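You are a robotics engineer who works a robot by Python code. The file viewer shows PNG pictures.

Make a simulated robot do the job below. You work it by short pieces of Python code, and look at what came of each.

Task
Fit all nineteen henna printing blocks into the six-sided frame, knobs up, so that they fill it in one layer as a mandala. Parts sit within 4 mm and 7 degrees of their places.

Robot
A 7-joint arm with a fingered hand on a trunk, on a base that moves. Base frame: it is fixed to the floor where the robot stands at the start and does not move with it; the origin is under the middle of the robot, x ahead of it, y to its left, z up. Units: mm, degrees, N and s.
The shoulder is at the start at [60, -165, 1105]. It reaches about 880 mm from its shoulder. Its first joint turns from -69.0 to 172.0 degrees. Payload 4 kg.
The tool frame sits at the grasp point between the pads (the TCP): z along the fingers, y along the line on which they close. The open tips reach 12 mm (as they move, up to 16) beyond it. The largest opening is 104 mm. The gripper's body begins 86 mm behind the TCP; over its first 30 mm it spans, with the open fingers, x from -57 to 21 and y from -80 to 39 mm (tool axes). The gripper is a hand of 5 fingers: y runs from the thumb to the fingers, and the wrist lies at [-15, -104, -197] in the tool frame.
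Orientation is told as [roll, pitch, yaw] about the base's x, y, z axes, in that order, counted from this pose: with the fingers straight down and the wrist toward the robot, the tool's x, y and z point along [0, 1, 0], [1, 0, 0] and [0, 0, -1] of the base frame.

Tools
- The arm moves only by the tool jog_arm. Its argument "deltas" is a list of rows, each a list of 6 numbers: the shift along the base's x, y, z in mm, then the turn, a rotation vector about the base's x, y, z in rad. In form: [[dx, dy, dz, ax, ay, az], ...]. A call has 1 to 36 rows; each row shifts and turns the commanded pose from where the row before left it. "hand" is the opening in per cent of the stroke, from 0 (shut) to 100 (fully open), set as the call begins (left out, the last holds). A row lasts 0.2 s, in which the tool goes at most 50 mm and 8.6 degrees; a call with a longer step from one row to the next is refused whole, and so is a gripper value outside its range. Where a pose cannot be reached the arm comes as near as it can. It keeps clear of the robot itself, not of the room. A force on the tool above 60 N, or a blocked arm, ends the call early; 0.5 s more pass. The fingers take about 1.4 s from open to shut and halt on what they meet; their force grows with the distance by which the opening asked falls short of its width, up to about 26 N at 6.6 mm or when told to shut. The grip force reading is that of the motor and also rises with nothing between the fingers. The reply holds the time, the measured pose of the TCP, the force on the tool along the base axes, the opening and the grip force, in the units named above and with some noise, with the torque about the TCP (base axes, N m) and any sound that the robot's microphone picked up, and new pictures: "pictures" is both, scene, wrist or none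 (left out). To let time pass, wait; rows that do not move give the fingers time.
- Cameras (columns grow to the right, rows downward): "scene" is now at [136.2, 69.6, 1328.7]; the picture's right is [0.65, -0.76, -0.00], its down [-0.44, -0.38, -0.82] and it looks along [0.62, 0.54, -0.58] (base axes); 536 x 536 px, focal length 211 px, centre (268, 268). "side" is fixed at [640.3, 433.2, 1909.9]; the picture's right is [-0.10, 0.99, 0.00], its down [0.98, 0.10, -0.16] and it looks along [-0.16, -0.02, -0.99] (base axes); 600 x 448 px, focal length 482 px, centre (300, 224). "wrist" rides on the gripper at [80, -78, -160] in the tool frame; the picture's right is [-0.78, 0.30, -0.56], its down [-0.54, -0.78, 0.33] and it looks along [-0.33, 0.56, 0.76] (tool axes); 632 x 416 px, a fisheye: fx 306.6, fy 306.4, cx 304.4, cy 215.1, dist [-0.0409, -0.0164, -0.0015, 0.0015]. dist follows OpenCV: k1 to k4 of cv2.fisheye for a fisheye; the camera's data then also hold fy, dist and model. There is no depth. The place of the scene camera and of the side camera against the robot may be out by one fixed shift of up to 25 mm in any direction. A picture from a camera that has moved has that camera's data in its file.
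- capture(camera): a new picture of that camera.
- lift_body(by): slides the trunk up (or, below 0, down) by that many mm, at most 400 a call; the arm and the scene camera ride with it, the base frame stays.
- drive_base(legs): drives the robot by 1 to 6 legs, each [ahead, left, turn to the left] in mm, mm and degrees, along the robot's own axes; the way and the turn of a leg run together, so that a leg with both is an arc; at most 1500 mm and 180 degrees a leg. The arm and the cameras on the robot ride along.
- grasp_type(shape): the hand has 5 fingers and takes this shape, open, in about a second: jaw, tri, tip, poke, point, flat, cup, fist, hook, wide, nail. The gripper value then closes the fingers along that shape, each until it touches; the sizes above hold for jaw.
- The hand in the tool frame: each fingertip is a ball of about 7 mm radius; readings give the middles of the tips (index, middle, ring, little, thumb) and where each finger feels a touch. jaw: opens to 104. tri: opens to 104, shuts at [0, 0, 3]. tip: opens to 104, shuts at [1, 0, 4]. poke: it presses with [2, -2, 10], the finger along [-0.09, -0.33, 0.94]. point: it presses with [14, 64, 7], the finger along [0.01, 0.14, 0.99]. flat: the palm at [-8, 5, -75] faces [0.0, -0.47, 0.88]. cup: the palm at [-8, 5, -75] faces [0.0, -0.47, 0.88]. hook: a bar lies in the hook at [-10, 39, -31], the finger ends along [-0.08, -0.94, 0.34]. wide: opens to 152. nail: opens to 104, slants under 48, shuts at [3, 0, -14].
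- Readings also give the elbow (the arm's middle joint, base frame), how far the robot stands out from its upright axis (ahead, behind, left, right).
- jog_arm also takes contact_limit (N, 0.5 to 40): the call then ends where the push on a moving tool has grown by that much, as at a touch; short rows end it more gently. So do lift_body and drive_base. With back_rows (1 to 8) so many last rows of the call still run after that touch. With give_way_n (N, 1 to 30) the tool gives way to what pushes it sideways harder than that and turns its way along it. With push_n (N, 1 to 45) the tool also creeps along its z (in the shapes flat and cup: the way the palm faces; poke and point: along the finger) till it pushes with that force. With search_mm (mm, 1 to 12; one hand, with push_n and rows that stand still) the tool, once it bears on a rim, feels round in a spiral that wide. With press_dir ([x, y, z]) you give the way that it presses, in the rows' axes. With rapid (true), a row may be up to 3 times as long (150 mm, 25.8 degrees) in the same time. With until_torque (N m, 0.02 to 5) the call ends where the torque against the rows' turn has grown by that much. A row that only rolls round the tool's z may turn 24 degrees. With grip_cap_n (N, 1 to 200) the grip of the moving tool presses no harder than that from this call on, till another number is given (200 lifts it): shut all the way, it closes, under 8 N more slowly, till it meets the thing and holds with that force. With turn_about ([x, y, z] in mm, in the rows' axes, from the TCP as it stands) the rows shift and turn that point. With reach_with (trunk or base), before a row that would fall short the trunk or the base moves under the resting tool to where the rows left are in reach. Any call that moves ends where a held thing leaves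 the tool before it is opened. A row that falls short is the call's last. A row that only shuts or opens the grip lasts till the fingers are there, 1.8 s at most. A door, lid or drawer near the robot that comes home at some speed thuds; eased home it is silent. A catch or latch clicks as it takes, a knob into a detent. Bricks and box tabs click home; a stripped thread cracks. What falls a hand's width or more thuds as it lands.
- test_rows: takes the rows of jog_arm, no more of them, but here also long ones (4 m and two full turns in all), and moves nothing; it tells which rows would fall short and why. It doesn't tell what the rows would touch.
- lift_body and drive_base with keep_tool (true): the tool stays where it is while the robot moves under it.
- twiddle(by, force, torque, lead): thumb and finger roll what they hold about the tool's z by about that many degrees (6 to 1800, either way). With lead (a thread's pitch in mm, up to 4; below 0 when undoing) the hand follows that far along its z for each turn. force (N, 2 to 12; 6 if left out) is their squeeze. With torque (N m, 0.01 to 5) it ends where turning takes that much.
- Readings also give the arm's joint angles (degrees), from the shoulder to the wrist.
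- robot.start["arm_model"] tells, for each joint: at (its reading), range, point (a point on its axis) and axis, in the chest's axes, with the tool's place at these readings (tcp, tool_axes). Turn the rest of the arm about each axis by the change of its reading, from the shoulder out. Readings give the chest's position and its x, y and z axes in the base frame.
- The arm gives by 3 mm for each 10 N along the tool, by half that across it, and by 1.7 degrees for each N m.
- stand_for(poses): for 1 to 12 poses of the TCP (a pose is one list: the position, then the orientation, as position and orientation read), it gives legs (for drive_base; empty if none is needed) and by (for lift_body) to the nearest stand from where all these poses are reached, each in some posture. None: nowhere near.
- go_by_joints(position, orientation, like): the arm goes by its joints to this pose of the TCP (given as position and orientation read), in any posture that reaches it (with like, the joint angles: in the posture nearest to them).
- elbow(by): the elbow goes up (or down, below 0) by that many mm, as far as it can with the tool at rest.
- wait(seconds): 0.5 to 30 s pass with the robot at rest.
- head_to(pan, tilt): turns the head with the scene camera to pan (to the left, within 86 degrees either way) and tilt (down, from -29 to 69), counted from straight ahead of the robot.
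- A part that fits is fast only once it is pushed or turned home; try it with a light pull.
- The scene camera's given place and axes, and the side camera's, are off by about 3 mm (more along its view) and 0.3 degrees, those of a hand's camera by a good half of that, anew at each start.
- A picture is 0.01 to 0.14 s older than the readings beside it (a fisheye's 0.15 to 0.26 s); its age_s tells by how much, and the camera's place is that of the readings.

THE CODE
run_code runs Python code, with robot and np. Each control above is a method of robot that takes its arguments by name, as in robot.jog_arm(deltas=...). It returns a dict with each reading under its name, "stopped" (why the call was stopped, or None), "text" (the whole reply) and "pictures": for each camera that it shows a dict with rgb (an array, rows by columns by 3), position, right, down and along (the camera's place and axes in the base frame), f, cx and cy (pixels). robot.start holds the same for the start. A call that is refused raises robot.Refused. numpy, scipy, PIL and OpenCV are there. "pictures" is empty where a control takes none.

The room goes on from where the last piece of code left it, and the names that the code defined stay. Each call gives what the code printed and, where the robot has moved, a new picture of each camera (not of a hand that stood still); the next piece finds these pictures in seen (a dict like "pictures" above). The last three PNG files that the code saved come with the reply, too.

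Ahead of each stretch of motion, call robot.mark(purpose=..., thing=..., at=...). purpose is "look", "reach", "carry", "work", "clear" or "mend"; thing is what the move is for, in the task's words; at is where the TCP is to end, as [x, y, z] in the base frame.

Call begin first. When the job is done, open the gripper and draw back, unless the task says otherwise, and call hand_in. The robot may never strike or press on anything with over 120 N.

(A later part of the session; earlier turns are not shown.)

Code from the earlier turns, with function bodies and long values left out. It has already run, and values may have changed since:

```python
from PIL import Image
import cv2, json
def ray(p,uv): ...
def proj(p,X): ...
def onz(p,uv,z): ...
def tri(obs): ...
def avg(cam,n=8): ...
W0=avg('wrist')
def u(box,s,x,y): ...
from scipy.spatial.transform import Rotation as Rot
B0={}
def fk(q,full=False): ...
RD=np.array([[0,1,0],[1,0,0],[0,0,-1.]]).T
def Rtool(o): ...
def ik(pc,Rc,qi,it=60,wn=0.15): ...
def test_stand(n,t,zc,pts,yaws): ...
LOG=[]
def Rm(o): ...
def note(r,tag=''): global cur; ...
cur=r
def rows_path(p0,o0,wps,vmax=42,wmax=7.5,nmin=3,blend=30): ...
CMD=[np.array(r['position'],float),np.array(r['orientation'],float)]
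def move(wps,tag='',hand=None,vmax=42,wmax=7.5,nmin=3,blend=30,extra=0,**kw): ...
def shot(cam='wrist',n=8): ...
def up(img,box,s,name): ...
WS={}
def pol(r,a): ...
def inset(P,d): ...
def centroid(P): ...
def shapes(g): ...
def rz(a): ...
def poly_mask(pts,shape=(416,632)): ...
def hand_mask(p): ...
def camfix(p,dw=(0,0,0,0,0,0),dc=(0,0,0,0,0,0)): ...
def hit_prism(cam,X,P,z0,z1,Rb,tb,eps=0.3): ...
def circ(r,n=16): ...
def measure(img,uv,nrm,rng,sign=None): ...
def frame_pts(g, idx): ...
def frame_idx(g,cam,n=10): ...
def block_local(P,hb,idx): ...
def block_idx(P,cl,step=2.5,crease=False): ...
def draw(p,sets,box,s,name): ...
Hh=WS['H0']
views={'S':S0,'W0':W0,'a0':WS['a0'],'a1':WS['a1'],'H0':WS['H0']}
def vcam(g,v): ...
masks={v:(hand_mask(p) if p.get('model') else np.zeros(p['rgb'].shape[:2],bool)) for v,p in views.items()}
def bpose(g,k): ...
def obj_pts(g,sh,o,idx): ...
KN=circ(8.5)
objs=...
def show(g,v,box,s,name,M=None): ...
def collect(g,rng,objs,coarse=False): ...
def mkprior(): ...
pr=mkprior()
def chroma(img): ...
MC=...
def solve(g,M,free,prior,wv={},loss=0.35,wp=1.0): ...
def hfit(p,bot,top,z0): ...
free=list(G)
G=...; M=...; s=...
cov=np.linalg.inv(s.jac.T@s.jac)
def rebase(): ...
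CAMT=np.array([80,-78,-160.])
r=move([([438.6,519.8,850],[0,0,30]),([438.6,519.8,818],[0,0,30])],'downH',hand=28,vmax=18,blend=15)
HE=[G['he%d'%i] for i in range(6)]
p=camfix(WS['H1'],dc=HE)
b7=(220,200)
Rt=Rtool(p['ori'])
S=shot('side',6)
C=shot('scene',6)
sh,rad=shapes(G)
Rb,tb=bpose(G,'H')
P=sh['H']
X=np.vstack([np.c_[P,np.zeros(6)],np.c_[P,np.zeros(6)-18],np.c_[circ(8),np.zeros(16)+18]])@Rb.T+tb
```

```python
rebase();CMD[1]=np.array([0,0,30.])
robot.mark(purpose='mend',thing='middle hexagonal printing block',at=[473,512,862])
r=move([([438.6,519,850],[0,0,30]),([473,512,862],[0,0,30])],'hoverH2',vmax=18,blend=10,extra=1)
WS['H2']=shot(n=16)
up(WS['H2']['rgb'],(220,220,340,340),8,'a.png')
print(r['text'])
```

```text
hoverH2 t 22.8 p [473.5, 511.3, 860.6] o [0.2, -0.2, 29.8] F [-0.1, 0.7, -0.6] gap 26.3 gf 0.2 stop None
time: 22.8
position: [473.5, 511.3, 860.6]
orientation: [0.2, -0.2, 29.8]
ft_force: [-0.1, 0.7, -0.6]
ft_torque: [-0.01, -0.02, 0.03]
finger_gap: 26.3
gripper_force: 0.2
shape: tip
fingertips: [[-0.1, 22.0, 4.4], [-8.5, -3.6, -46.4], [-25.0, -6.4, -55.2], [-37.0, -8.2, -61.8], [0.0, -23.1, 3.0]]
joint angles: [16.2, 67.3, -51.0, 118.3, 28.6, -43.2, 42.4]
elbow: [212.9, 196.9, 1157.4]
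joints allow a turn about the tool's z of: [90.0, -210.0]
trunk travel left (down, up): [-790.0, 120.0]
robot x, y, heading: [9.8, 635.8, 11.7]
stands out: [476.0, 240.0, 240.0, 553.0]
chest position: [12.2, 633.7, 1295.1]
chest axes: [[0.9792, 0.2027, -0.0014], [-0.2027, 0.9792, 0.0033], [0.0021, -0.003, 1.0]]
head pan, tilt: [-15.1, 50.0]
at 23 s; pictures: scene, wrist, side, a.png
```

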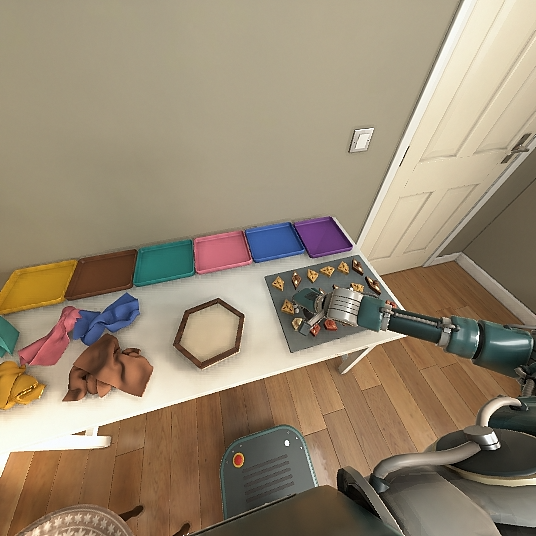

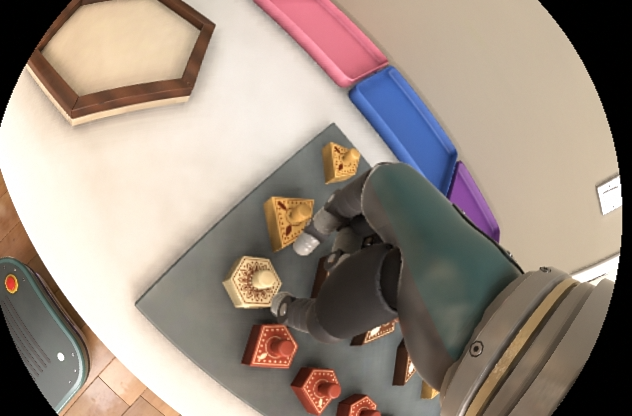

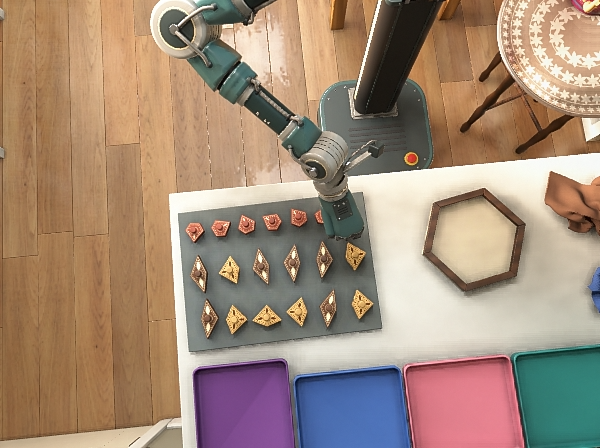

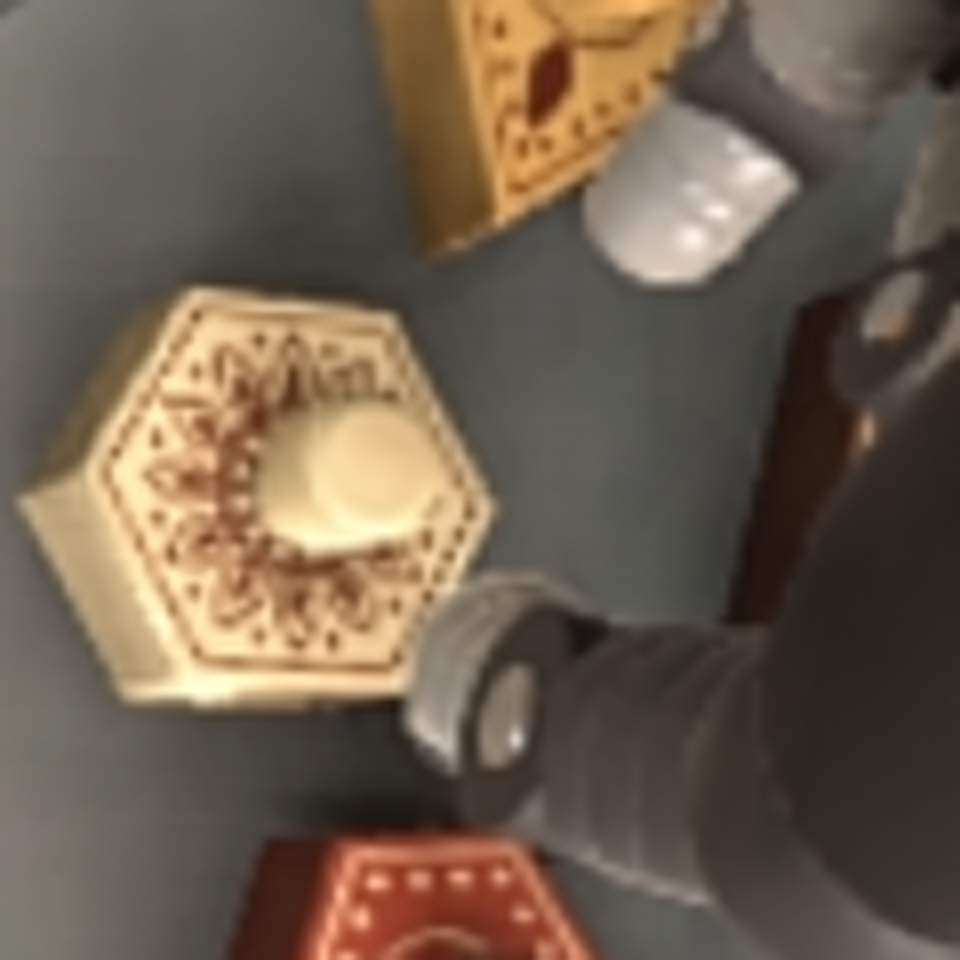

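```python
p=camfix(WS['H2'],dc=HE);b8=(220,220)
X=onz(p,[u(b8,8,*q) for q in [(190,287),(395,310),(497,505),(408,690),(185,683),(88,465)]],803.8)[:,:2]
c=X.mean(0);z=(X-c)@[1,1j];a=np.degrees(np.angle((z**6).sum())/6)-30;print(c,abs(z),a)
G['H2x'],G['H2y'],G['H2a']=c[0],c[1],a
for v in ('H1','H2'):
    views[v]=WS[v];masks[v]=hand_mask(WS[v])
    for i in range(6): G[v+'_%d'%i]=0.
objs['H1']=['F','K6','P5','P4'];objs['H2']=['F','H2','K2','K6','P6','P5']
MC+=[('H1',0,np.array([184.6,286.2])),('H2',0,np.array([135.6,302.3]))][:0]
pr=mkprior();pr['hb']=(18,1);pr['hk']=(18,1);pr['d']=(0.8,0.05)
def collect(g,rng,objs,coarse=False):
    sh,rad=shapes(g); M=[]
    for v in objs:
        p=vcam(g,v); H,Wd=masks[v].shape
        ch=chroma(p['rgb']) if coarse else None
        for o in objs[v]:
            if o=='F': idx=frame_idx(g,p['position'])
            else:
                Rb,tb=bpose(g,o); idx=block_idx(sh[o[0]],(p['position']-tb)@Rb,2.5 if v!='S' else 5,crease=v[0]=='H' and not coarse)
            X=obj_pts(g,sh,o,idx); i2=idx.copy().astype(float);i2[:,-1]+=0.01
            uv=proj(p,X); t=proj(p,obj_pts(g,sh,o,i2))-uv; t/=np.linalg.norm(t,axis=1)[:,None]; n=np.stack([-t[:,1],t[:,0]],1)
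            ok=(uv[:,0]>4)&(uv[:,0]<Wd-5)&(uv[:,1]>4)&(uv[:,1]<H-5)
            ok[ok]&=~masks[v][uv[ok,1].round().astype(int),uv[ok,0].round().astype(int)]
            if o!='F':
                for o2 in set(objs[v]+[k for k in B0 if k!='H'])-{'F'}:
                    Rb,tb=bpose(g,o2)
                    if np.linalg.norm(tb[:2]-X[0,:2])>130: continue
                    ok&=~hit_prism(p['position'],X,KN,0,20,Rb,tb,0)
                    if o2!=o: ok&=~hit_prism(p['position'],X,sh[o2[0]],-g['hb'],0,Rb,tb,-2)
            if ok.sum()<3: continue
            if coarse and o!='F': off,st=measure(ch,uv[ok],n[ok],rng,-1)
            else: off,st=measure(p['rgb'],uv[ok],n[ok],rng)
            gd=st>6
            if gd.sum()>=3: M.append((v,o,idx[ok][gd],(uv[ok]+n[ok]*off[:,None])[gd],n[ok][gd]))
    return M
G.update(R=106.2,r0=23.3,r1=43.5,r2=66.4,d=0.8)
free=[k for k in G if k[:3] in('H1_','H2_','P6x','P6y','P6a')]
M=collect(G,3,{'H1':objs['H1'],'H2':['F','K2','K6','P6','P5']},True);G,s=solve(G,M,free,pr,loss=1.0)
free=list(G)
for rng in (1.8,1.2,1.0):
    M=collect(G,rng,objs);G,s=solve(G,M,free,pr,{'S':0.4},wp=0.7);print(s.cost,G['zm'],G['hb'],G['S_2'])
print({k:round(float(v),2) for k,v in G.items()})
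cov=np.linalg.inv(s.jac.T@s.jac);print({k:round(float(np.sqrt(cov[i,i])),2) for i,k in enumerate(free) if i<14 or k[:2]=='he'})
show(G,'H2',(210,130,380,416),5,'a.png',M);show(G,'H2',(15,0,225,135),6,'b.png',M)
```

```text
[475.56 512.59] [22.74 22.83 22.96 23.1  23.53 22.31] -6.1719941783075605
146.2192268445311 787.7144745589129 17.93475644584538 -9.10071203223869
117.06891063291692 787.8924820675021 17.956286116593244 -8.572704910518901
115.87787067201015 787.9798223157786 17.97759811387221 -8.563974417757485
{'R': 105.87, 'r0': 22.63, 'r1': 42.86, 'r2': 65.91, 'd': 0.8, 'hb': 17.98, 'zm': 787.98, 'fx': 467.93, 'fy': 813.79, 'fa': 52.48, 'Ai': 92.53, 'Ao': 107.65, 'zf': 790.87, 'hw': 11.49, 'P1x': 518.66, 'P1y': 170.95, 'P1a': 3.64, 'P2x': 505.22, 'P2y': 228.62, 'P2a': 127.18, 'P3x': 491.76, 'P3y': 287.32, 'P3a': -148.81, 'P4x': 478.56, 'P4y': 345.55, 'P4a': -112.41, 'P5x': 462.56, 'P5y': 404.13, 'P5a': -135.13, 'P6x': 447.2, 'P6y': 465.47, 'P6a': 174.23, 'Hx': 438.95, 'Hy': 521.33, 'Ha': 25.51, 'R1x': 615.13, 'R1y': 195.25, 'R1a': -71.63, 'R2x': 584.17, 'R2y': 333.66, 'R2a': -68.78, 'R3x': 567.29, 'R3y': 402.66, 'R3a': -85.25, 'R4x': 551.57, 'R4y': 472.48, 'R4a': 95.82, 'R5x': 710.41, 'R5y': 230.38, 'R5a': 100.78, 'R6x': 659.24, 'R6y': 495.07, 'R6a': -94.12, 'K1x': 599.96, 'K1y': 264.75, 'K1a': -69.56, 'K2x': 536.48, 'K2y': 541.27, 'K2a': 109.52, 'K3x': 706.54, 'K3y': 289.92, 'K3a': 97.82, 'K4x': 694.65, 'K4y': 359.24, 'K4a': -171.96, 'K5x': 674.21, 'K5y': 428.77, 'K5a': -82.27, 'K6x': 643.02, 'K6y': 566.15, 'K6a': 99.52, 'he0': -0.12, 'he1': -0.39, 'he2': 0.04, 'he3': -0.03, 'he4': 0.22, 'he5': -0.3, 'S_0': 12.84, 'S_1': -3.27, 'S_2': -8.56, 'S_3': -0.01, 'S_4': -0.0, 'S_5': 0.19, 'W0_0': 0.07, 'W0_1': -0.02, 'W0_2': 0.13, 'W0_3': -0.05, 'W0_4': -0.03, 'W0_5': -0.05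, 'a0_0': 0.01, 'a0_1': -0.06, 'a0_2': 0.06, 'a0_3': -0.03, 'a0_4': -0.0, 'a0_5': 0.0, 'a1_0': 0.27, 'a1_1': -0.26, 'a1_2': -0.28, 'a1_3': -0.07, 'a1_4': -0.07, 'a1_5': -0.02, 'H0_0': 0.49, 'H0_1': 0.37, 'H0_2': 1.13, 'H0_3': 0.04, 'H0_4': -0.13, 'H0_5': -0.02, 'hk': 16.54, 'm0x': 381.03, 'm0y': 548.13, 'm1x': 689.97, 'm1y': 620.12, 'm2x': 788.26, 'm2y': 193.03, 'm3x': 479.43, 'm3y': 122.12, 'H2x': 473.48, 'H2y': 512.67, 'H2a': -5.8, 'H1_0': 0.09, 'H1_1': 0.18, 'H1_2': -0.32, 'H1_3': -0.0, 'H1_4': -0.0, 'H1_5': 0.1, 'H2_0': -0.93, 'H2_1': -0.21, 'H2_2': -0.71, 'H2_3': 0.0, 'H2_4': 0.22, 'H2_5': 0.02}
{'R': 0.45, 'r0': 0.14, 'r1': 0.25, 'r2': 0.31, 'd': 0.05, 'hb': 0.17, 'zm': 1.65, 'fx': 1.54, 'fy': 1.55, 'fa': 0.14, 'Ai': 0.18, 'Ao': 0.21, 'zf': 1.62, 'hw': 0.33, 'he0': 1.37, 'he1': 1.36, 'he2': 1.43, 'he3': 0.08, 'he4': 0.09, 'he5': 0.08}
at 23 s; pictures: a.png, b.png
```

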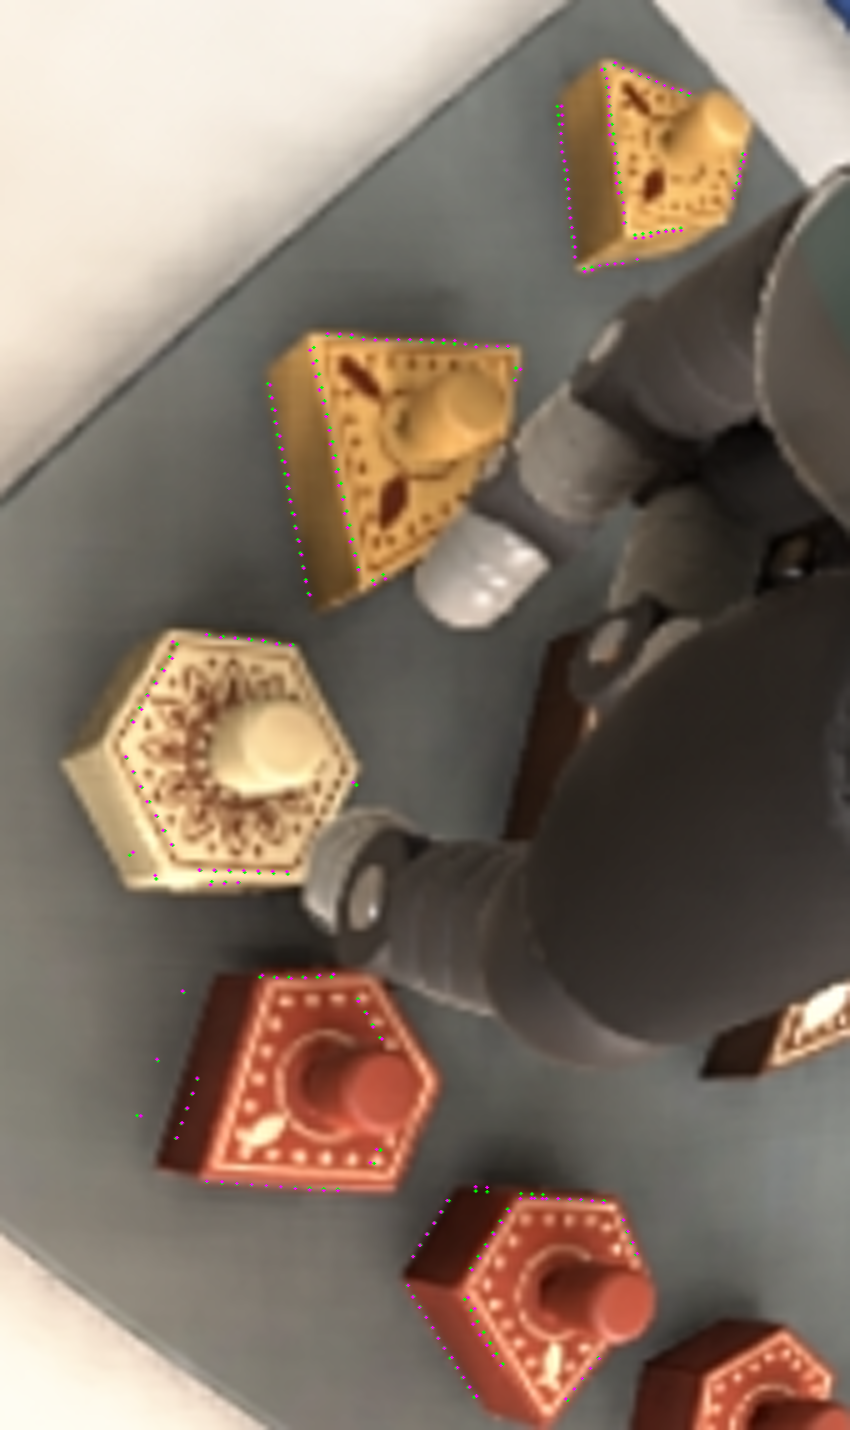

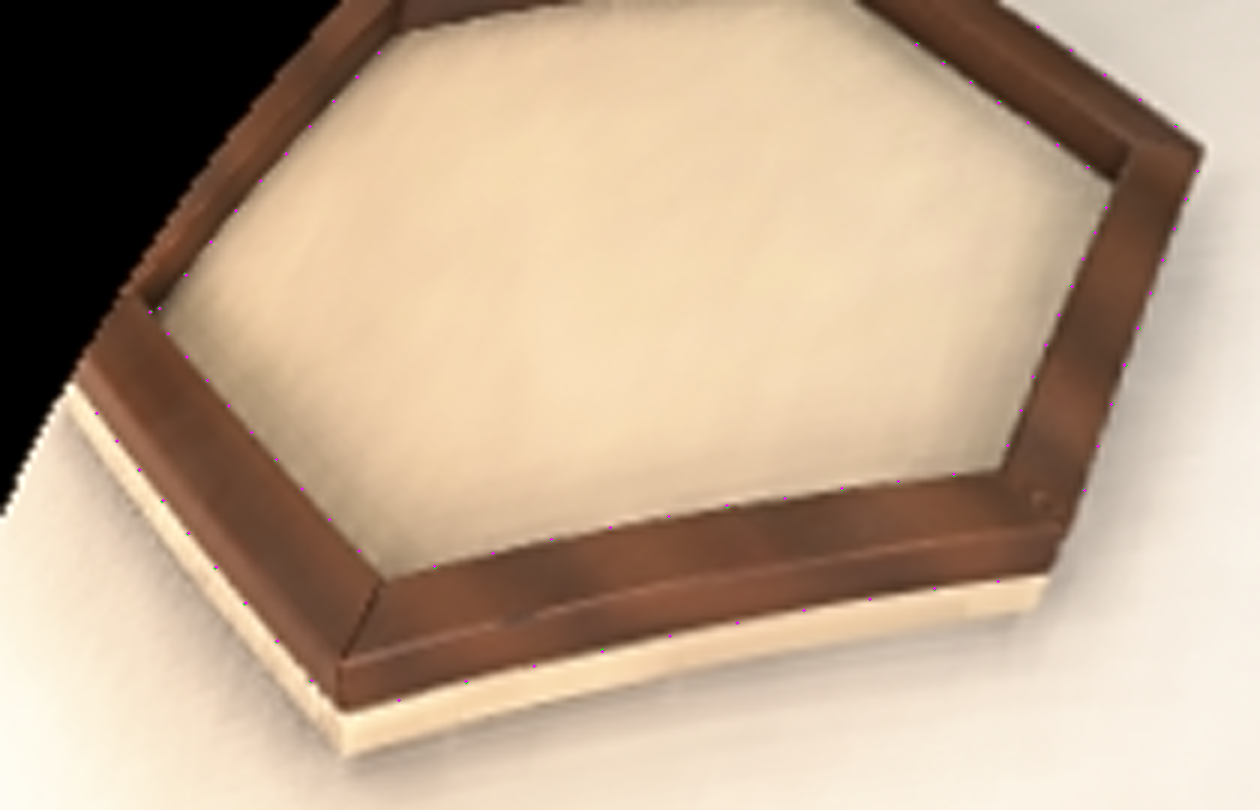

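```python
from scipy.optimize import minimize
HE=[G['he%d'%i] for i in range(6)]
ZM=788.;HB=18.;HK=17.5
SH,RAD=shapes(G);print(SH,RAD)
def gray(p):
    if 'g' not in p: p['g']=np.log(p['rgb']@np.array([0.25,0.5,0.25],np.float32)+12).astype(np.float32)
    return p['g']
def samp(img,uv,order=1):
    return cv2.remap(img,uv[None,:,0].astype(np.float32),uv[None,:,1].astype(np.float32),cv2.INTER_CUBIC,borderMode=cv2.BORDER_REPLICATE)[0] if len(uv)<32000 else np.concatenate([samp(img,uv[:30000]),samp(img,uv[30000:])])
def pose(x,z): return rz(x[2]),np.array([x[0],x[1],z])
def visible(p,X,Rb,tb,mask,others=()):
    uv=proj(p,X);H,Wd=mask.shape
    ok=(uv[:,0]>3)&(uv[:,0]<Wd-4)&(uv[:,1]>3)&(uv[:,1]<H-4)
    ok[ok]&=~mask[uv[ok,1].round().astype(int),uv[ok,0].round().astype(int)]
    ok&=~hit_prism(p['position'],X,KN,-1,HK+1,Rb,tb,-0.5)
    for P,z0,z1,R2,t2 in others: ok&=~hit_prism(p['position'],X,P,z0,z1,R2,t2,-0.8)
    return ok
SGN={'H':-1,'K':-1,'P':1,'R':1}
def line_pts(P,step=1.0):
    L=[];N=[];E=[]
    for k in range(len(P)):
        e=P[(k+1)%len(P)]-P[k];l=np.linalg.norm(e);n=np.array([e[1],-e[0]])/l
        for s in np.arange(1.5,l-1.4,step)/l: L.append(P[k]+s*e);N.append(n);E.append(k)
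    return np.array(L),np.array(N),np.array(E)
def z3(L): return np.c_[L,np.zeros(len(L))]
def ridge_fit(p,ty,x0,z,mask,w=1.6,rng=2.5,arng=4):
    g=gray(p);L,N,E=line_pts(inset(SH[ty],w))
    Rb,tb=pose(x0,z);ok=visible(p,z3(L)@Rb.T+tb,Rb,tb,mask);L,N,E=L[ok],N[ok],E[ok]
    def sc(x,dw=0):
        Rb,tb=pose(x,z);v=[samp(g,proj(p,z3(L+N*(o-dw))@Rb.T+tb)) for o in(-1.0,0,1.0)]
        return np.mean(np.minimum(SGN[ty]*(v[1]-v[0]),SGN[ty]*(v[1]-v[2]))*0.3+0.7*SGN[ty]*(v[1]-0.5*v[0]-0.5*v[2]))
    c=[np.array(x0)+[a,b,c] for a in np.arange(-rng,rng+.1,0.5) for b in np.arange(-rng,rng+.1,0.5) for c in np.arange(-arng,arng+.1,2)]
    x=max(c,key=sc)
    s=minimize(lambda y:-sc(y[:3],y[3]),np.r_[x,0],method='Nelder-Mead',options=dict(initial_simplex=np.r_[x,0]+np.vstack([np.zeros(4),np.diag([.3,.3,1,.2])]),xatol=.02,fatol=1e-5))
    return s.x[:3],w+s.x[3],-s.fun
def rect(p,Rb,tb,half=(30,48),res=0.125,polys=()):
    xs=np.arange(-half[0],half[0],res);ys=np.arange(-half[1],half[1],res)
    YY,XX=np.meshgrid(-ys,-xs)
    uv=proj(p,np.c_[XX.ravel(),YY.ravel(),0*XX.ravel()]@Rb.T+tb).reshape(len(xs),len(ys),2).astype(np.float32)
    im=np.clip(cv2.remap(p['rgb'].astype(np.float32),uv[...,0],uv[...,1],cv2.INTER_CUBIC),0,255).astype(np.uint8)
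    for P,col in polys:
        q=np.stack([(half[1]-P[:,1])/res,(half[0]-P[:,0])/res],1)
        cv2.polylines(im,[np.round(q*8).astype(np.int32)],True,col,1,cv2.LINE_AA,3)
    return im
p=vcam(G,'H2');mk=masks['H2'];ims=[]
for o,x0 in [('H',[474.2,512.7,-6]),('K',[536.5,541.3,109.5]),('P',[450,463,174]),('P',[462.5,404.1,-135])]:
    x,w,sc=ridge_fit(p,o,x0,806,mk,rng=3);print(o,x,w,sc)
    ims.append(rect(p,*pose(x,806),half=(32,38),polys=[(SH[o],(0,255,0))]))
Image.fromarray(np.vstack([np.hstack(ims[:2]),np.hstack(ims[2:])])).save('a.png')
```

```text
{'H': array([[ 18.8 ,  10.85],
       [  0.  ,  21.71],
       [-18.8 ,  10.85],
       [-18.8 , -10.85],
       [ -0.  , -21.71],
       [ 18.8 , -10.85]]), 'P': array([[-17.82, -10.85],
       [ -1.16, -20.47],
       [ 26.34,   0.  ],
       [ -1.16,  20.47],
       [-17.82,  10.85]]), 'K': array([[-20.13,  -0.  ],
       [ -6.51, -31.58],
       [ 26.65,   0.  ],
       [ -6.51,  31.58]]), 'R': array([[-17.03,  -0.  ],
       [ -4.13, -43.82],
       [ 21.17,   0.  ],
       [ -4.13,  43.82]])} {'H': np.float64(-9.906870844588387e-16), 'P': np.float64(38.223823212372736), 'K': np.float64(63.87284406831281), 'R': np.float64(83.7766810601556)}
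H [471.19 513.59  -6.53] 1.4331083706906198 0.24016650021076202
K [538.17 543.82 108.96] 1.7335577902546655 0.0676216334104538
P [452.26 462.45 174.76] 1.4642993570204768 0.24868132174015045
P [ 463.13  404.19 -134.7 ] 1.4934308865712798 0.23071780800819397
at 23 s; pictures: a.png
```

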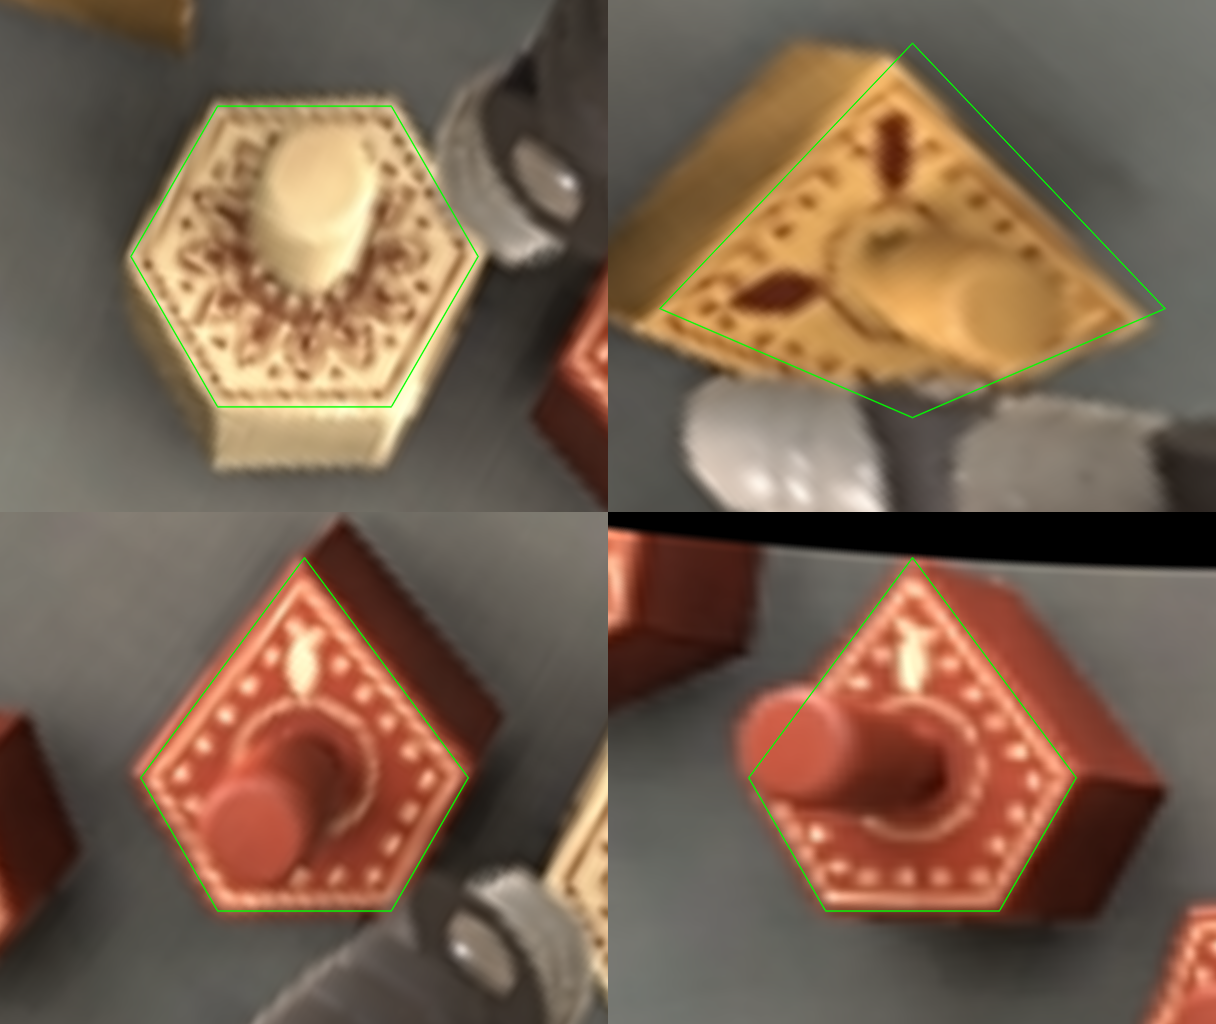

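```python
def camR(p):
    R=np.stack([p['right'],p['down'],p['along']],1); U,_,Vt=np.linalg.svd(R);return U@Vt
ws=[W0]+[WS[k] for k in WS]
RCT=Rot.from_matrix([Rtool(p['ori']).T@camR(p) for p in ws]).mean().as_matrix();print(RCT.T)
for p in ws:
    Rt=camR(p)@RCT.T
    print(Rt.T@(p['position']-p['tcp']),Rot.from_matrix(Rt@RD.T).as_euler('xyz',degrees=True),p['ori'])
# FK check
for tag,l in LOG:
    t,R=fk(np.array(l['joint angles']));A=np.array(l['chest axes']).T
    print(tag,A@t+l['chest position']-l['position'])
p=camfix(WS['H2'],dc=HE)
x,w,sc=ridge_fit(p,'H',[472,513.5,-6.5],806,masks['H2']);print(x,w,sc)
```

```text
[[-0.78  0.3  -0.56]
 [-0.53 -0.78  0.33]
 [-0.33  0.56  0.76]]
[  79.63  -77.81 -159.94] [ 0.05  0.07 -0.08] [ 0.   0.2 -0.1]
[  79.39  -78.46 -159.6 ] [ 0.07  0.08 11.63] [ 0.   0.  11.6]
[  80.21  -78.21 -159.98] [ 0.2  -0.12 29.73] [ 0.2 -0.1 29.8]
[  78.48  -79.12 -159.3 ] [ 0.25 -0.11 29.86] [ 0.2 -0.2 29.8]
[  78.92  -78.92 -160.11] [ 0.23 -0.38 29.78] [ 0.3 -0.3 29.9]
[  79.06  -77.96 -161.07] [ 0.09 -0.14 29.87] [ 0.2 -0.2 29.8]
way [-4.04  1.03  2.08]
hoverH [-2.79 -1.13  0.19]
downH [-1.48 -0.03  1.21]
hoverH2 [-2.32  0.37  1.78]
[473.47 513.62  -6.42] 1.3591816997597672 0.24306917190551758
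at 23 s; pictures: none, as the robot has not moved
```

```python
def rows_path(p0,o0,wps,vmax=42,wmax=7.5,nmin=3,blend=30):
    P=[np.array(p0,float)]+[np.array(w[0],float) for w in wps]
    O=[np.array(o0,float)]+[np.array(w[1],float) for w in wps]
    Q=np.array([np.r_[p,o] for p,o in zip(P,O)])
    pts=[Q[0]]
    for i in range(1,len(Q)-1):
        la=np.linalg.norm((Q[i]-Q[i-1])[:3]);lb=np.linalg.norm((Q[i+1]-Q[i])[:3])
        a=Q[i]+(Q[i-1]-Q[i])*min(0.5,blend/max(la,1e-6)); b=Q[i]+(Q[i+1]-Q[i])*min(0.5,blend/max(lb,1e-6))
        for s in np.linspace(0,1,12): pts.append((1-s)**2*a+2*s*(1-s)*Q[i]+s*s*b)
    pts.append(Q[-1]); pts=np.array(pts); d=np.diff(pts,axis=0)
    c=np.maximum(np.linalg.norm(d[:,:3],axis=1)/vmax,np.linalg.norm(d[:,3:],axis=1)/wmax)+1e-9
    s=np.r_[0,np.cumsum(c)]; L=s[-1]
    if L<2.6:
        n=max(nmin,int(np.ceil(L*1.9)));t=np.linspace(0,1,n+1);w=np.diff(10*t**3-15*t**4+6*t**5)
    else:
        w=np.r_[0.18,0.5,0.85,np.ones(max(0,int(np.ceil(L-3.0)))),0.85,0.5,0.2,0.05]
    ss=np.r_[0,np.cumsum(w)]/w.sum()*L
    X=np.stack([np.interp(ss,s,pts[:,j]) for j in range(6)],1)
    return [list(map(float,np.r_[X[i+1,:3]-X[i,:3],(Rm(X[i+1,3:])*Rm(X[i,3:]).inv()).as_rotvec()])) for i in range(len(X)-1)]
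def tcp_est(p):
    Rt=camR(p)@RCT.T
    return 0.5*(p['position']-Rt@np.array([79.4,-78.4,-160.])+p['tcp'])
print(tcp_est(WS['H2']),CMD)
CMD[0]=tcp_est(WS['H2'])
robot.mark(purpose='reach',thing='middle hexagonal printing block',at=[473.3,513.5,821.5])
r=move([([473.3,513.5,845],[0,0,30]),([473.3,513.5,821.5],[0,0,30])],'downH',vmax=12,blend=8)
print(r['text'])
WS['H3']=shot(n=12)
up(WS['H3']['rgb'],(230,210,350,330),8,'a.png')
```

```text
[473.77 511.26 861.13] [array([473., 512., 862.]), array([ 0.,  0., 30.])]
downH t 24.5 p [472.5, 512.2, 819.9] o [0.2, -0.2, 29.8] F [1.2, 0.4, 0.2] gap 26.3 gf 0.0 stop None
time: 24.5
position: [472.5, 512.2, 819.9]
orientation: [0.2, -0.2, 29.8]
ft_force: [1.2, 0.4, 0.2]
ft_torque: [0.01, -0.01, 0.02]
finger_gap: 26.3
gripper_force: 0.0
shape: tip
fingertips: [[-0.1, 22.0, 4.4], [-8.5, -3.6, -46.4], [-25.0, -6.4, -55.2], [-37.0, -8.2, -61.8], [0.0, -23.1, 3.0]]
joint angles: [13.6, 63.2, -51.9, 112.8, 24.1, -39.9, 42.4]
elbow: [212.4, 207.4, 1133.8]
joints allow a turn about the tool's z of: [140.0, -20.0]
trunk travel left (down, up): [-790.0, 120.0]
robot x, y, heading: [9.8, 635.8, 11.7]
stands out: [475.0, 240.0, 240.0, 543.0]
chest position: [12.1, 633.7, 1295.1]
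chest axes: [[0.9792, 0.2027, -0.0014], [-0.2027, 0.9792, 0.0033], [0.002, -0.0029, 1.0]]
head pan, tilt: [-15.1, 50.0]
at 25 s; pictures: scene, wrist, side, a.png
```

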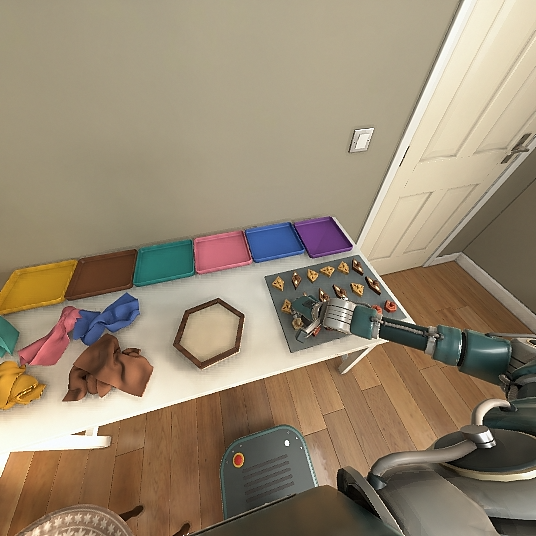

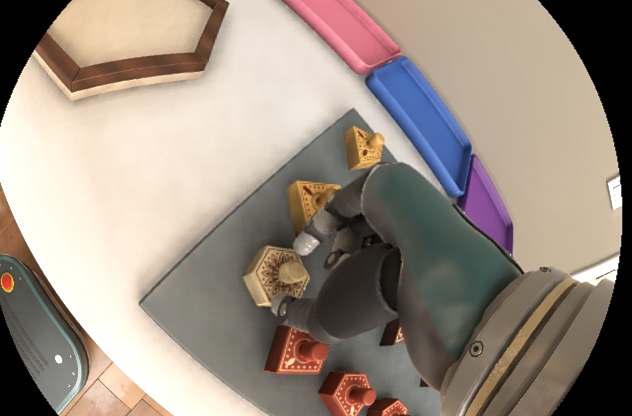

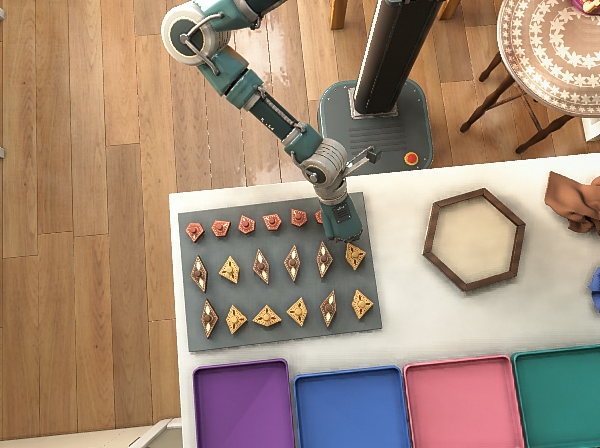

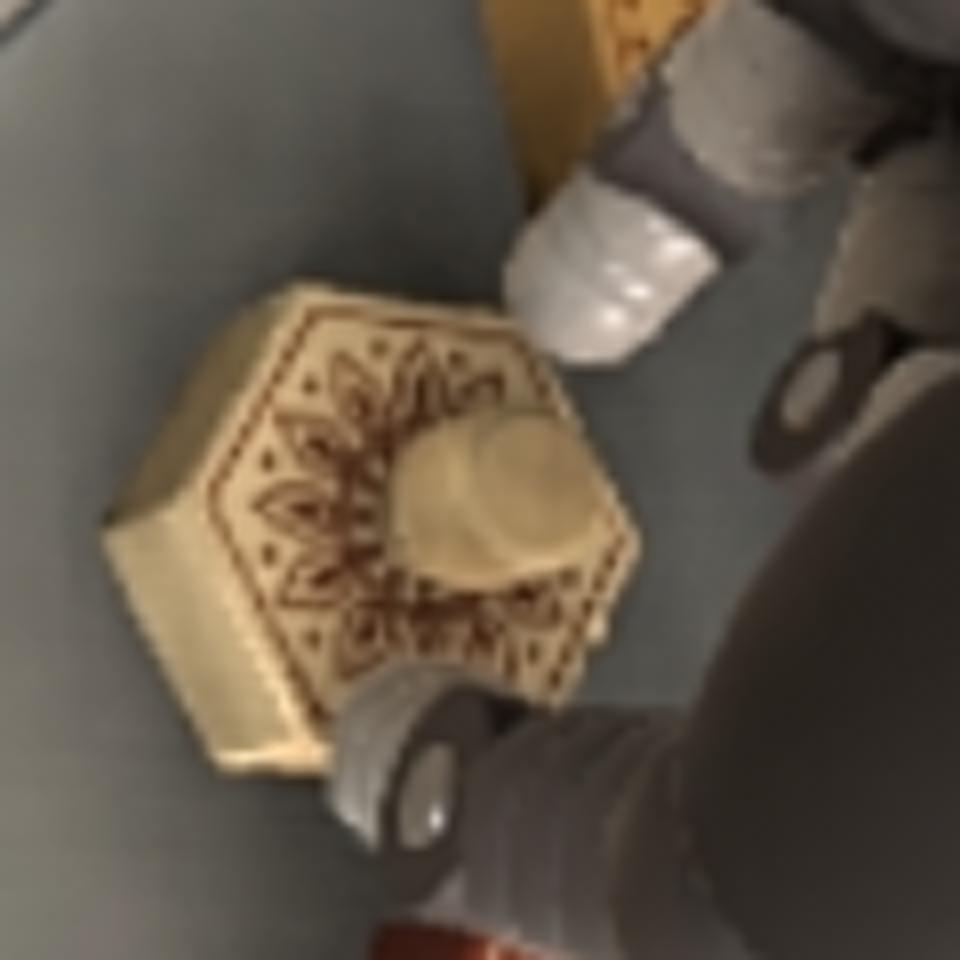

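```python
def tool_of(p):
    "tool pose that belongs to the camera data as given"
    Rt=camR(p)@RCT.T
    return Rt,p['position']-Rt@np.array([79.4,-78.4,-160.])
P3=WS['H3'];p=camfix(P3,dc=HE);mk=hand_mask(P3)
Rt,tt_=tool_of(P3);print(tt_)
for z in (805,806,807):
    x,w,sc=ridge_fit(p,'H',[473,513.5,-6.5],z,mk,rng=2,arng=2);print(x,w,sc,Rt.T@(np.r_[x[:2],z]-tt_))
Image.fromarray(rect(p,*pose(x,z),half=(32,38),polys=[(SH['H'],(0,255,0)),(circ(7),(0,255,0))])).save('a.png')
```

```text
[472.47 512.85 820.91]
[471.31 513.37  -6.49] 1.4070191570699082 0.31905874609947205 [ 0.99 -0.76 15.91]
[470.73 513.54  -6.3 ] 1.4929762154386579 0.3245084583759308 [ 1.43 -1.18 14.91]
[472.96 514.95  -5.42] 1.5538248905416316 0.21477460861206055 [ 1.55  1.46 13.91]
at 25 s; pictures: a.png
```

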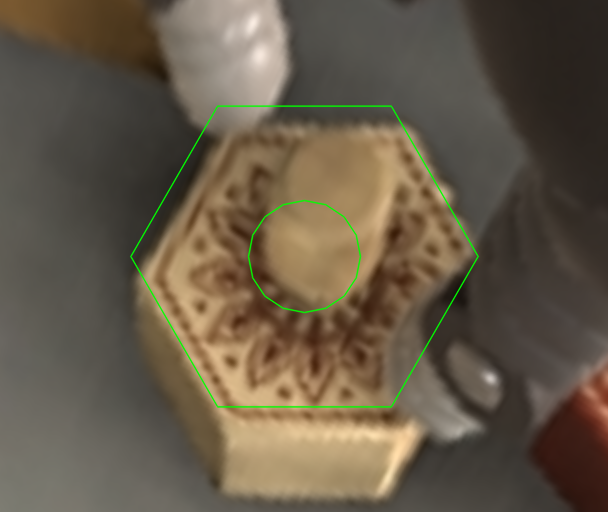

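```python
ps=[robot.capture(camera='wrist')['pictures']['wrist'] for i in range(4)]
print([(q['age_s'],q['position']) for q in ps])
r=note(robot.wait(seconds=0.5),'wait')
P4=shot(n=12);WS['H4']=P4;p=camfix(P4,dc=HE)
Rt,tt_=tool_of(P4);print(tt_,P4['age_s'])
x,w,sc=ridge_fit(p,'H',[470.7,513.5,-6.5],806,mk,rng=2,arng=2);print(x,w,sc,Rt.T@(np.r_[x[:2],806]-tt_))
a=P3['rgb'].mean(2)[100:330,130:330];b=P4['rgb'].mean(2)[100:330,130:330]
print(cv2.phaseCorrelate(a[:110,120:].astype(np.float64),b[:110,120:].astype(np.float64)),np.abs(a-b).mean())
```

```text
[(0.199, array([365. , 542.4, 981. ])), (0.199, array([365. , 542.4, 981. ])), (0.199, array([365. , 542.4, 981. ])), (0.199, array([365. , 542.4, 981. ]))]
wait t 25.0 p [472.5, 512.3, 820.0] o [0.2, -0.2, 29.8] F [0.4, -0.8, -0.3] gap 26.3 gf 0.1 stop None
[472.52 512.98 821.04] 0.173
[471.78 513.53  -5.86] 1.3325694643611798 0.3202440142631531 [ 0.81 -0.39 15.04]
((0.7159771695581227, -0.9707002073298412), 1.1513540580018808) 4.117172
at 25 s; pictures: scene, wrist, side
```

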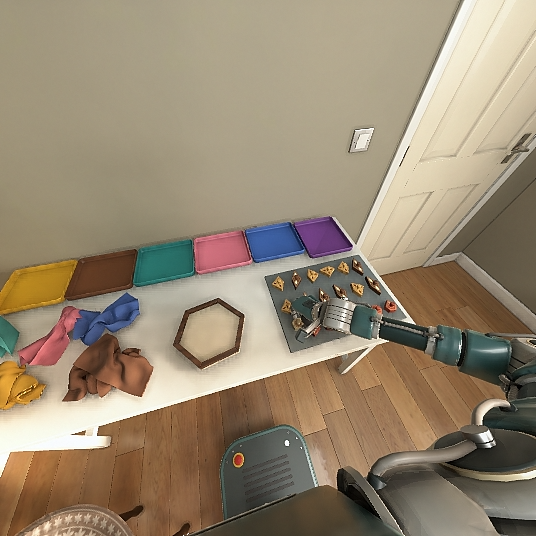

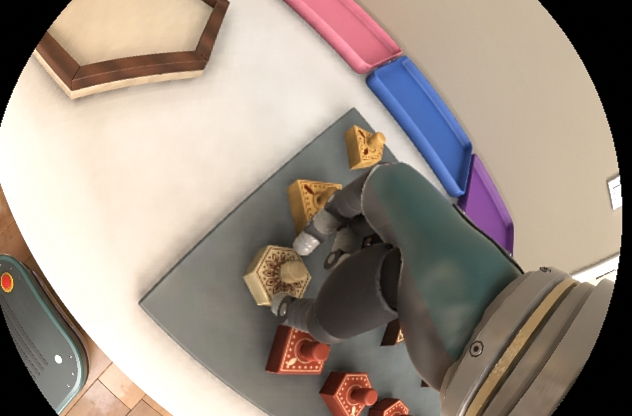

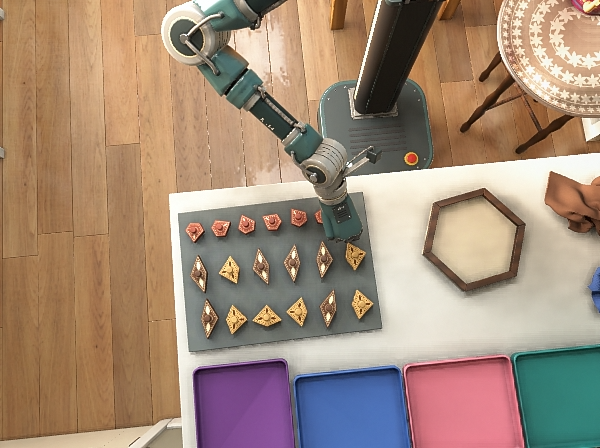

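```python
robot.mark(purpose='reach',thing='middle hexagonal printing block',at=[472.5,512.5,820.5])
r=note(robot.jog_arm(deltas=[[0]*6]*3,hand=0,grip_cap_n=10),'close');print(r['text'])
P5=shot(n=12);WS['H5']=P5
up(P5['rgb'],(230,210,350,330),8,'a.png')
```

```text
close t 26.9 p [472.5, 512.3, 820.1] o [0.2, -0.2, 29.8] F [-0.1, -0.3, 0.7] gap 7.8 gf 4.7 stop None
time: 26.9
position: [472.5, 512.3, 820.1]
orientation: [0.2, -0.2, 29.8]
ft_force: [-0.1, -0.3, 0.7]
mean force: [0.1, -0.1, 0.16]
ft_torque: [0.0, 0.01, -0.01]
finger_gap: 7.8
gripper_force: 4.7
shape: tip
fingertips: [[1.1, 13.2, 3.8], [-8.2, -3.1, -55.8], [-24.6, -6.3, -63.5], [-35.9, -7.3, -69.5], [-0.1, -10.5, 2.3]]
touch: [[2.0, 8.8, 4.4], -, -, -, [1.5, -6.2, 2.5]]
joint angles: [13.6, 63.2, -51.9, 112.8, 24.1, -39.9, 42.4]
elbow: [212.4, 207.4, 1133.8]
joints allow a turn about the tool's z of: [140.0, -20.0]
trunk travel left (down, up): [-790.0, 120.0]
robot x, y, heading: [9.8, 635.8, 11.7]
stands out: [475.0, 240.0, 240.0, 543.0]
chest position: [12.0, 633.7, 1295.1]
chest axes: [[0.9792, 0.2027, -0.0013], [-0.2027, 0.9792, 0.0033], [0.0019, -0.0029, 1.0]]
head pan, tilt: [-15.1, 50.0]
at 27 s; pictures: scene, wrist, side, a.png
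```

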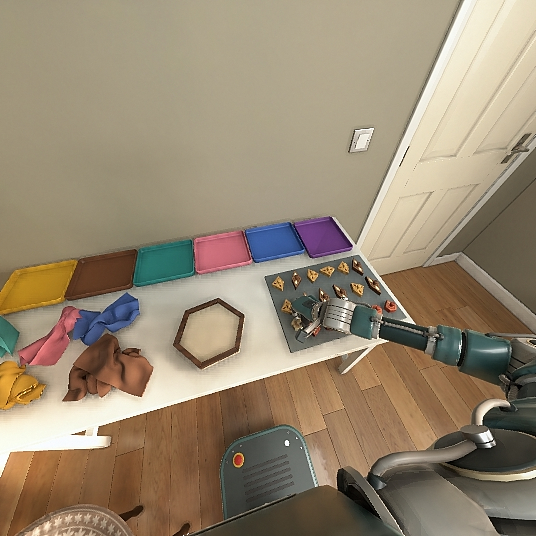

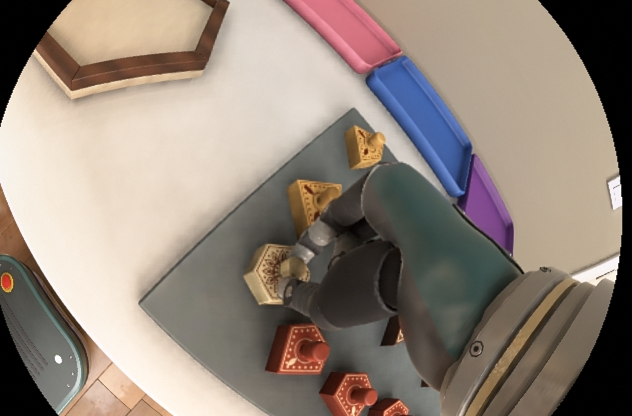

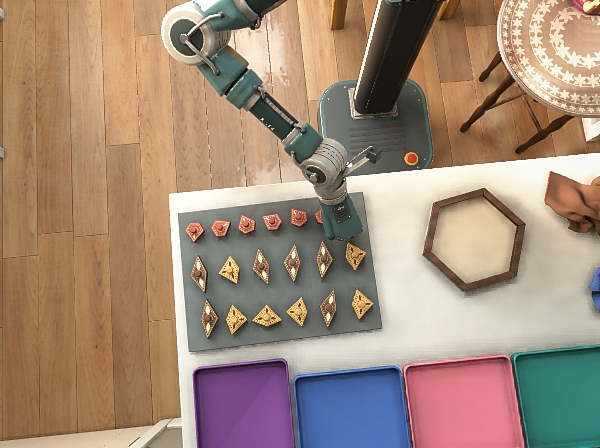

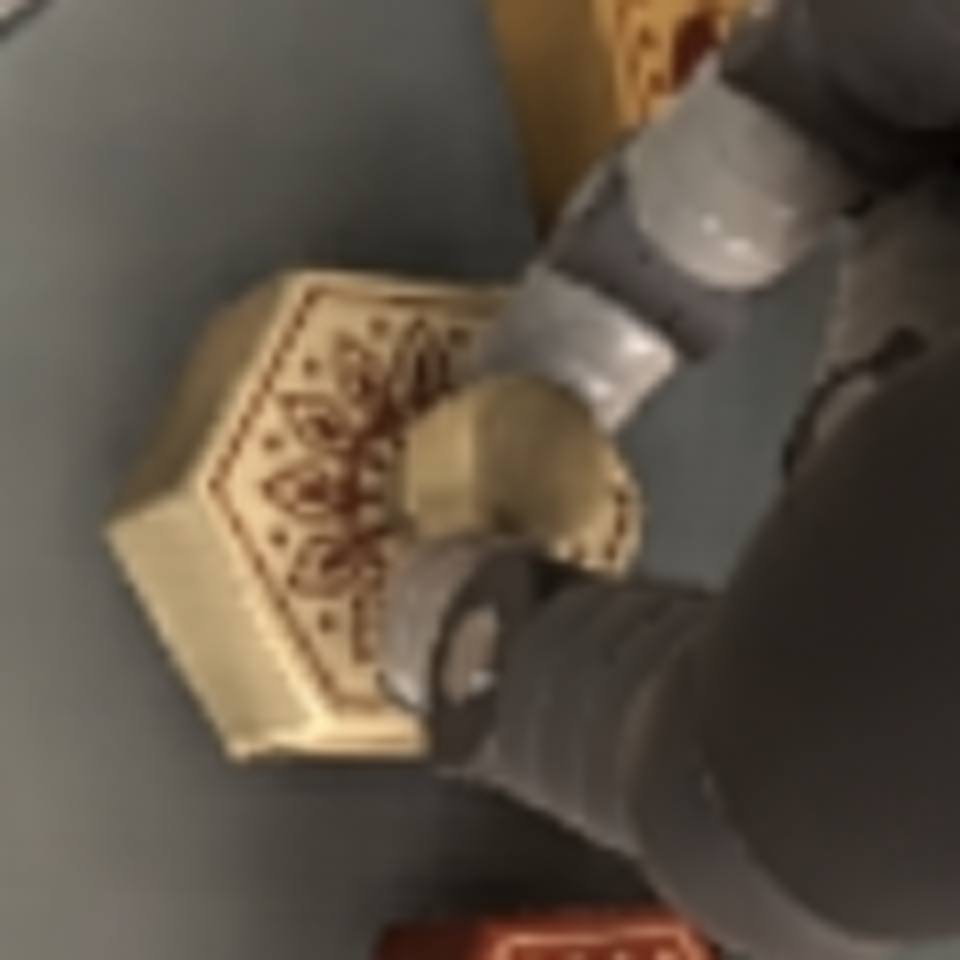

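```python
CMD[0]=np.array(cur['position'],float)
robot.mark(purpose='carry',thing='middle hexagonal printing block',at=[467.5,812.5,824])
r=move([([472.5,512.3,885],[0,0,30]),([467.5,812,885],[0,0,28]),([467.5,812,840],[0,0,28])],'carryH',blend=35,extra=2)
print(r['text'])
P6=shot(n=16);WS['H6']=P6
up(P6['rgb'],(130,110,430,416),4,'a.png');up(P6['rgb'],(230,210,350,330),8,'b.png')
```

```text
carryH t 30.3 p [467.5, 813.0, 840.1] o [0.3, 0.0, 28.3] F [-0.1, -0.5, -0.7] gap 8.0 gf 6.4 stop None
time: 30.3
position: [467.5, 813.0, 840.1]
orientation: [0.3, 0.0, 28.3]
ft_force: [-0.1, -0.5, -0.7]
mean force: [0.31, -0.24, -0.08]
ft_torque: [0.03, 0.01, -0.02]
finger_gap: 8.0
gripper_force: 6.4
shape: tip
fingertips: [[1.1, 11.1, 5.1], [-8.1, -1.2, -58.5], [-24.7, -4.0, -64.0], [-36.9, -4.9, -70.2], [-0.1, -10.5, 2.3]]
touch: [[1.0, 7.7, 4.0], -, -, -, [1.5, -5.8, 2.5]]
joint angles: [30.9, 17.1, -64.1, 98.8, 7.2, -72.2, 50.6]
elbow: [290.4, 442.3, 1015.4]
joints allow a turn about the tool's z of: [80.0, -210.0]
trunk travel left (down, up): [-790.0, 120.0]
robot x, y, heading: [9.8, 635.8, 11.7]
stands out: [531.0, 240.0, 240.0, 318.0]
chest position: [12.8, 635.1, 1294.1]
chest axes: [[0.9792, 0.2027, -0.0021], [-0.2027, 0.9792, 0.0013], [0.0023, -0.0009, 1.0]]
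head pan, tilt: [-15.1, 50.0]
at 30 s; pictures: scene, wrist, side, a.png, b.png
```

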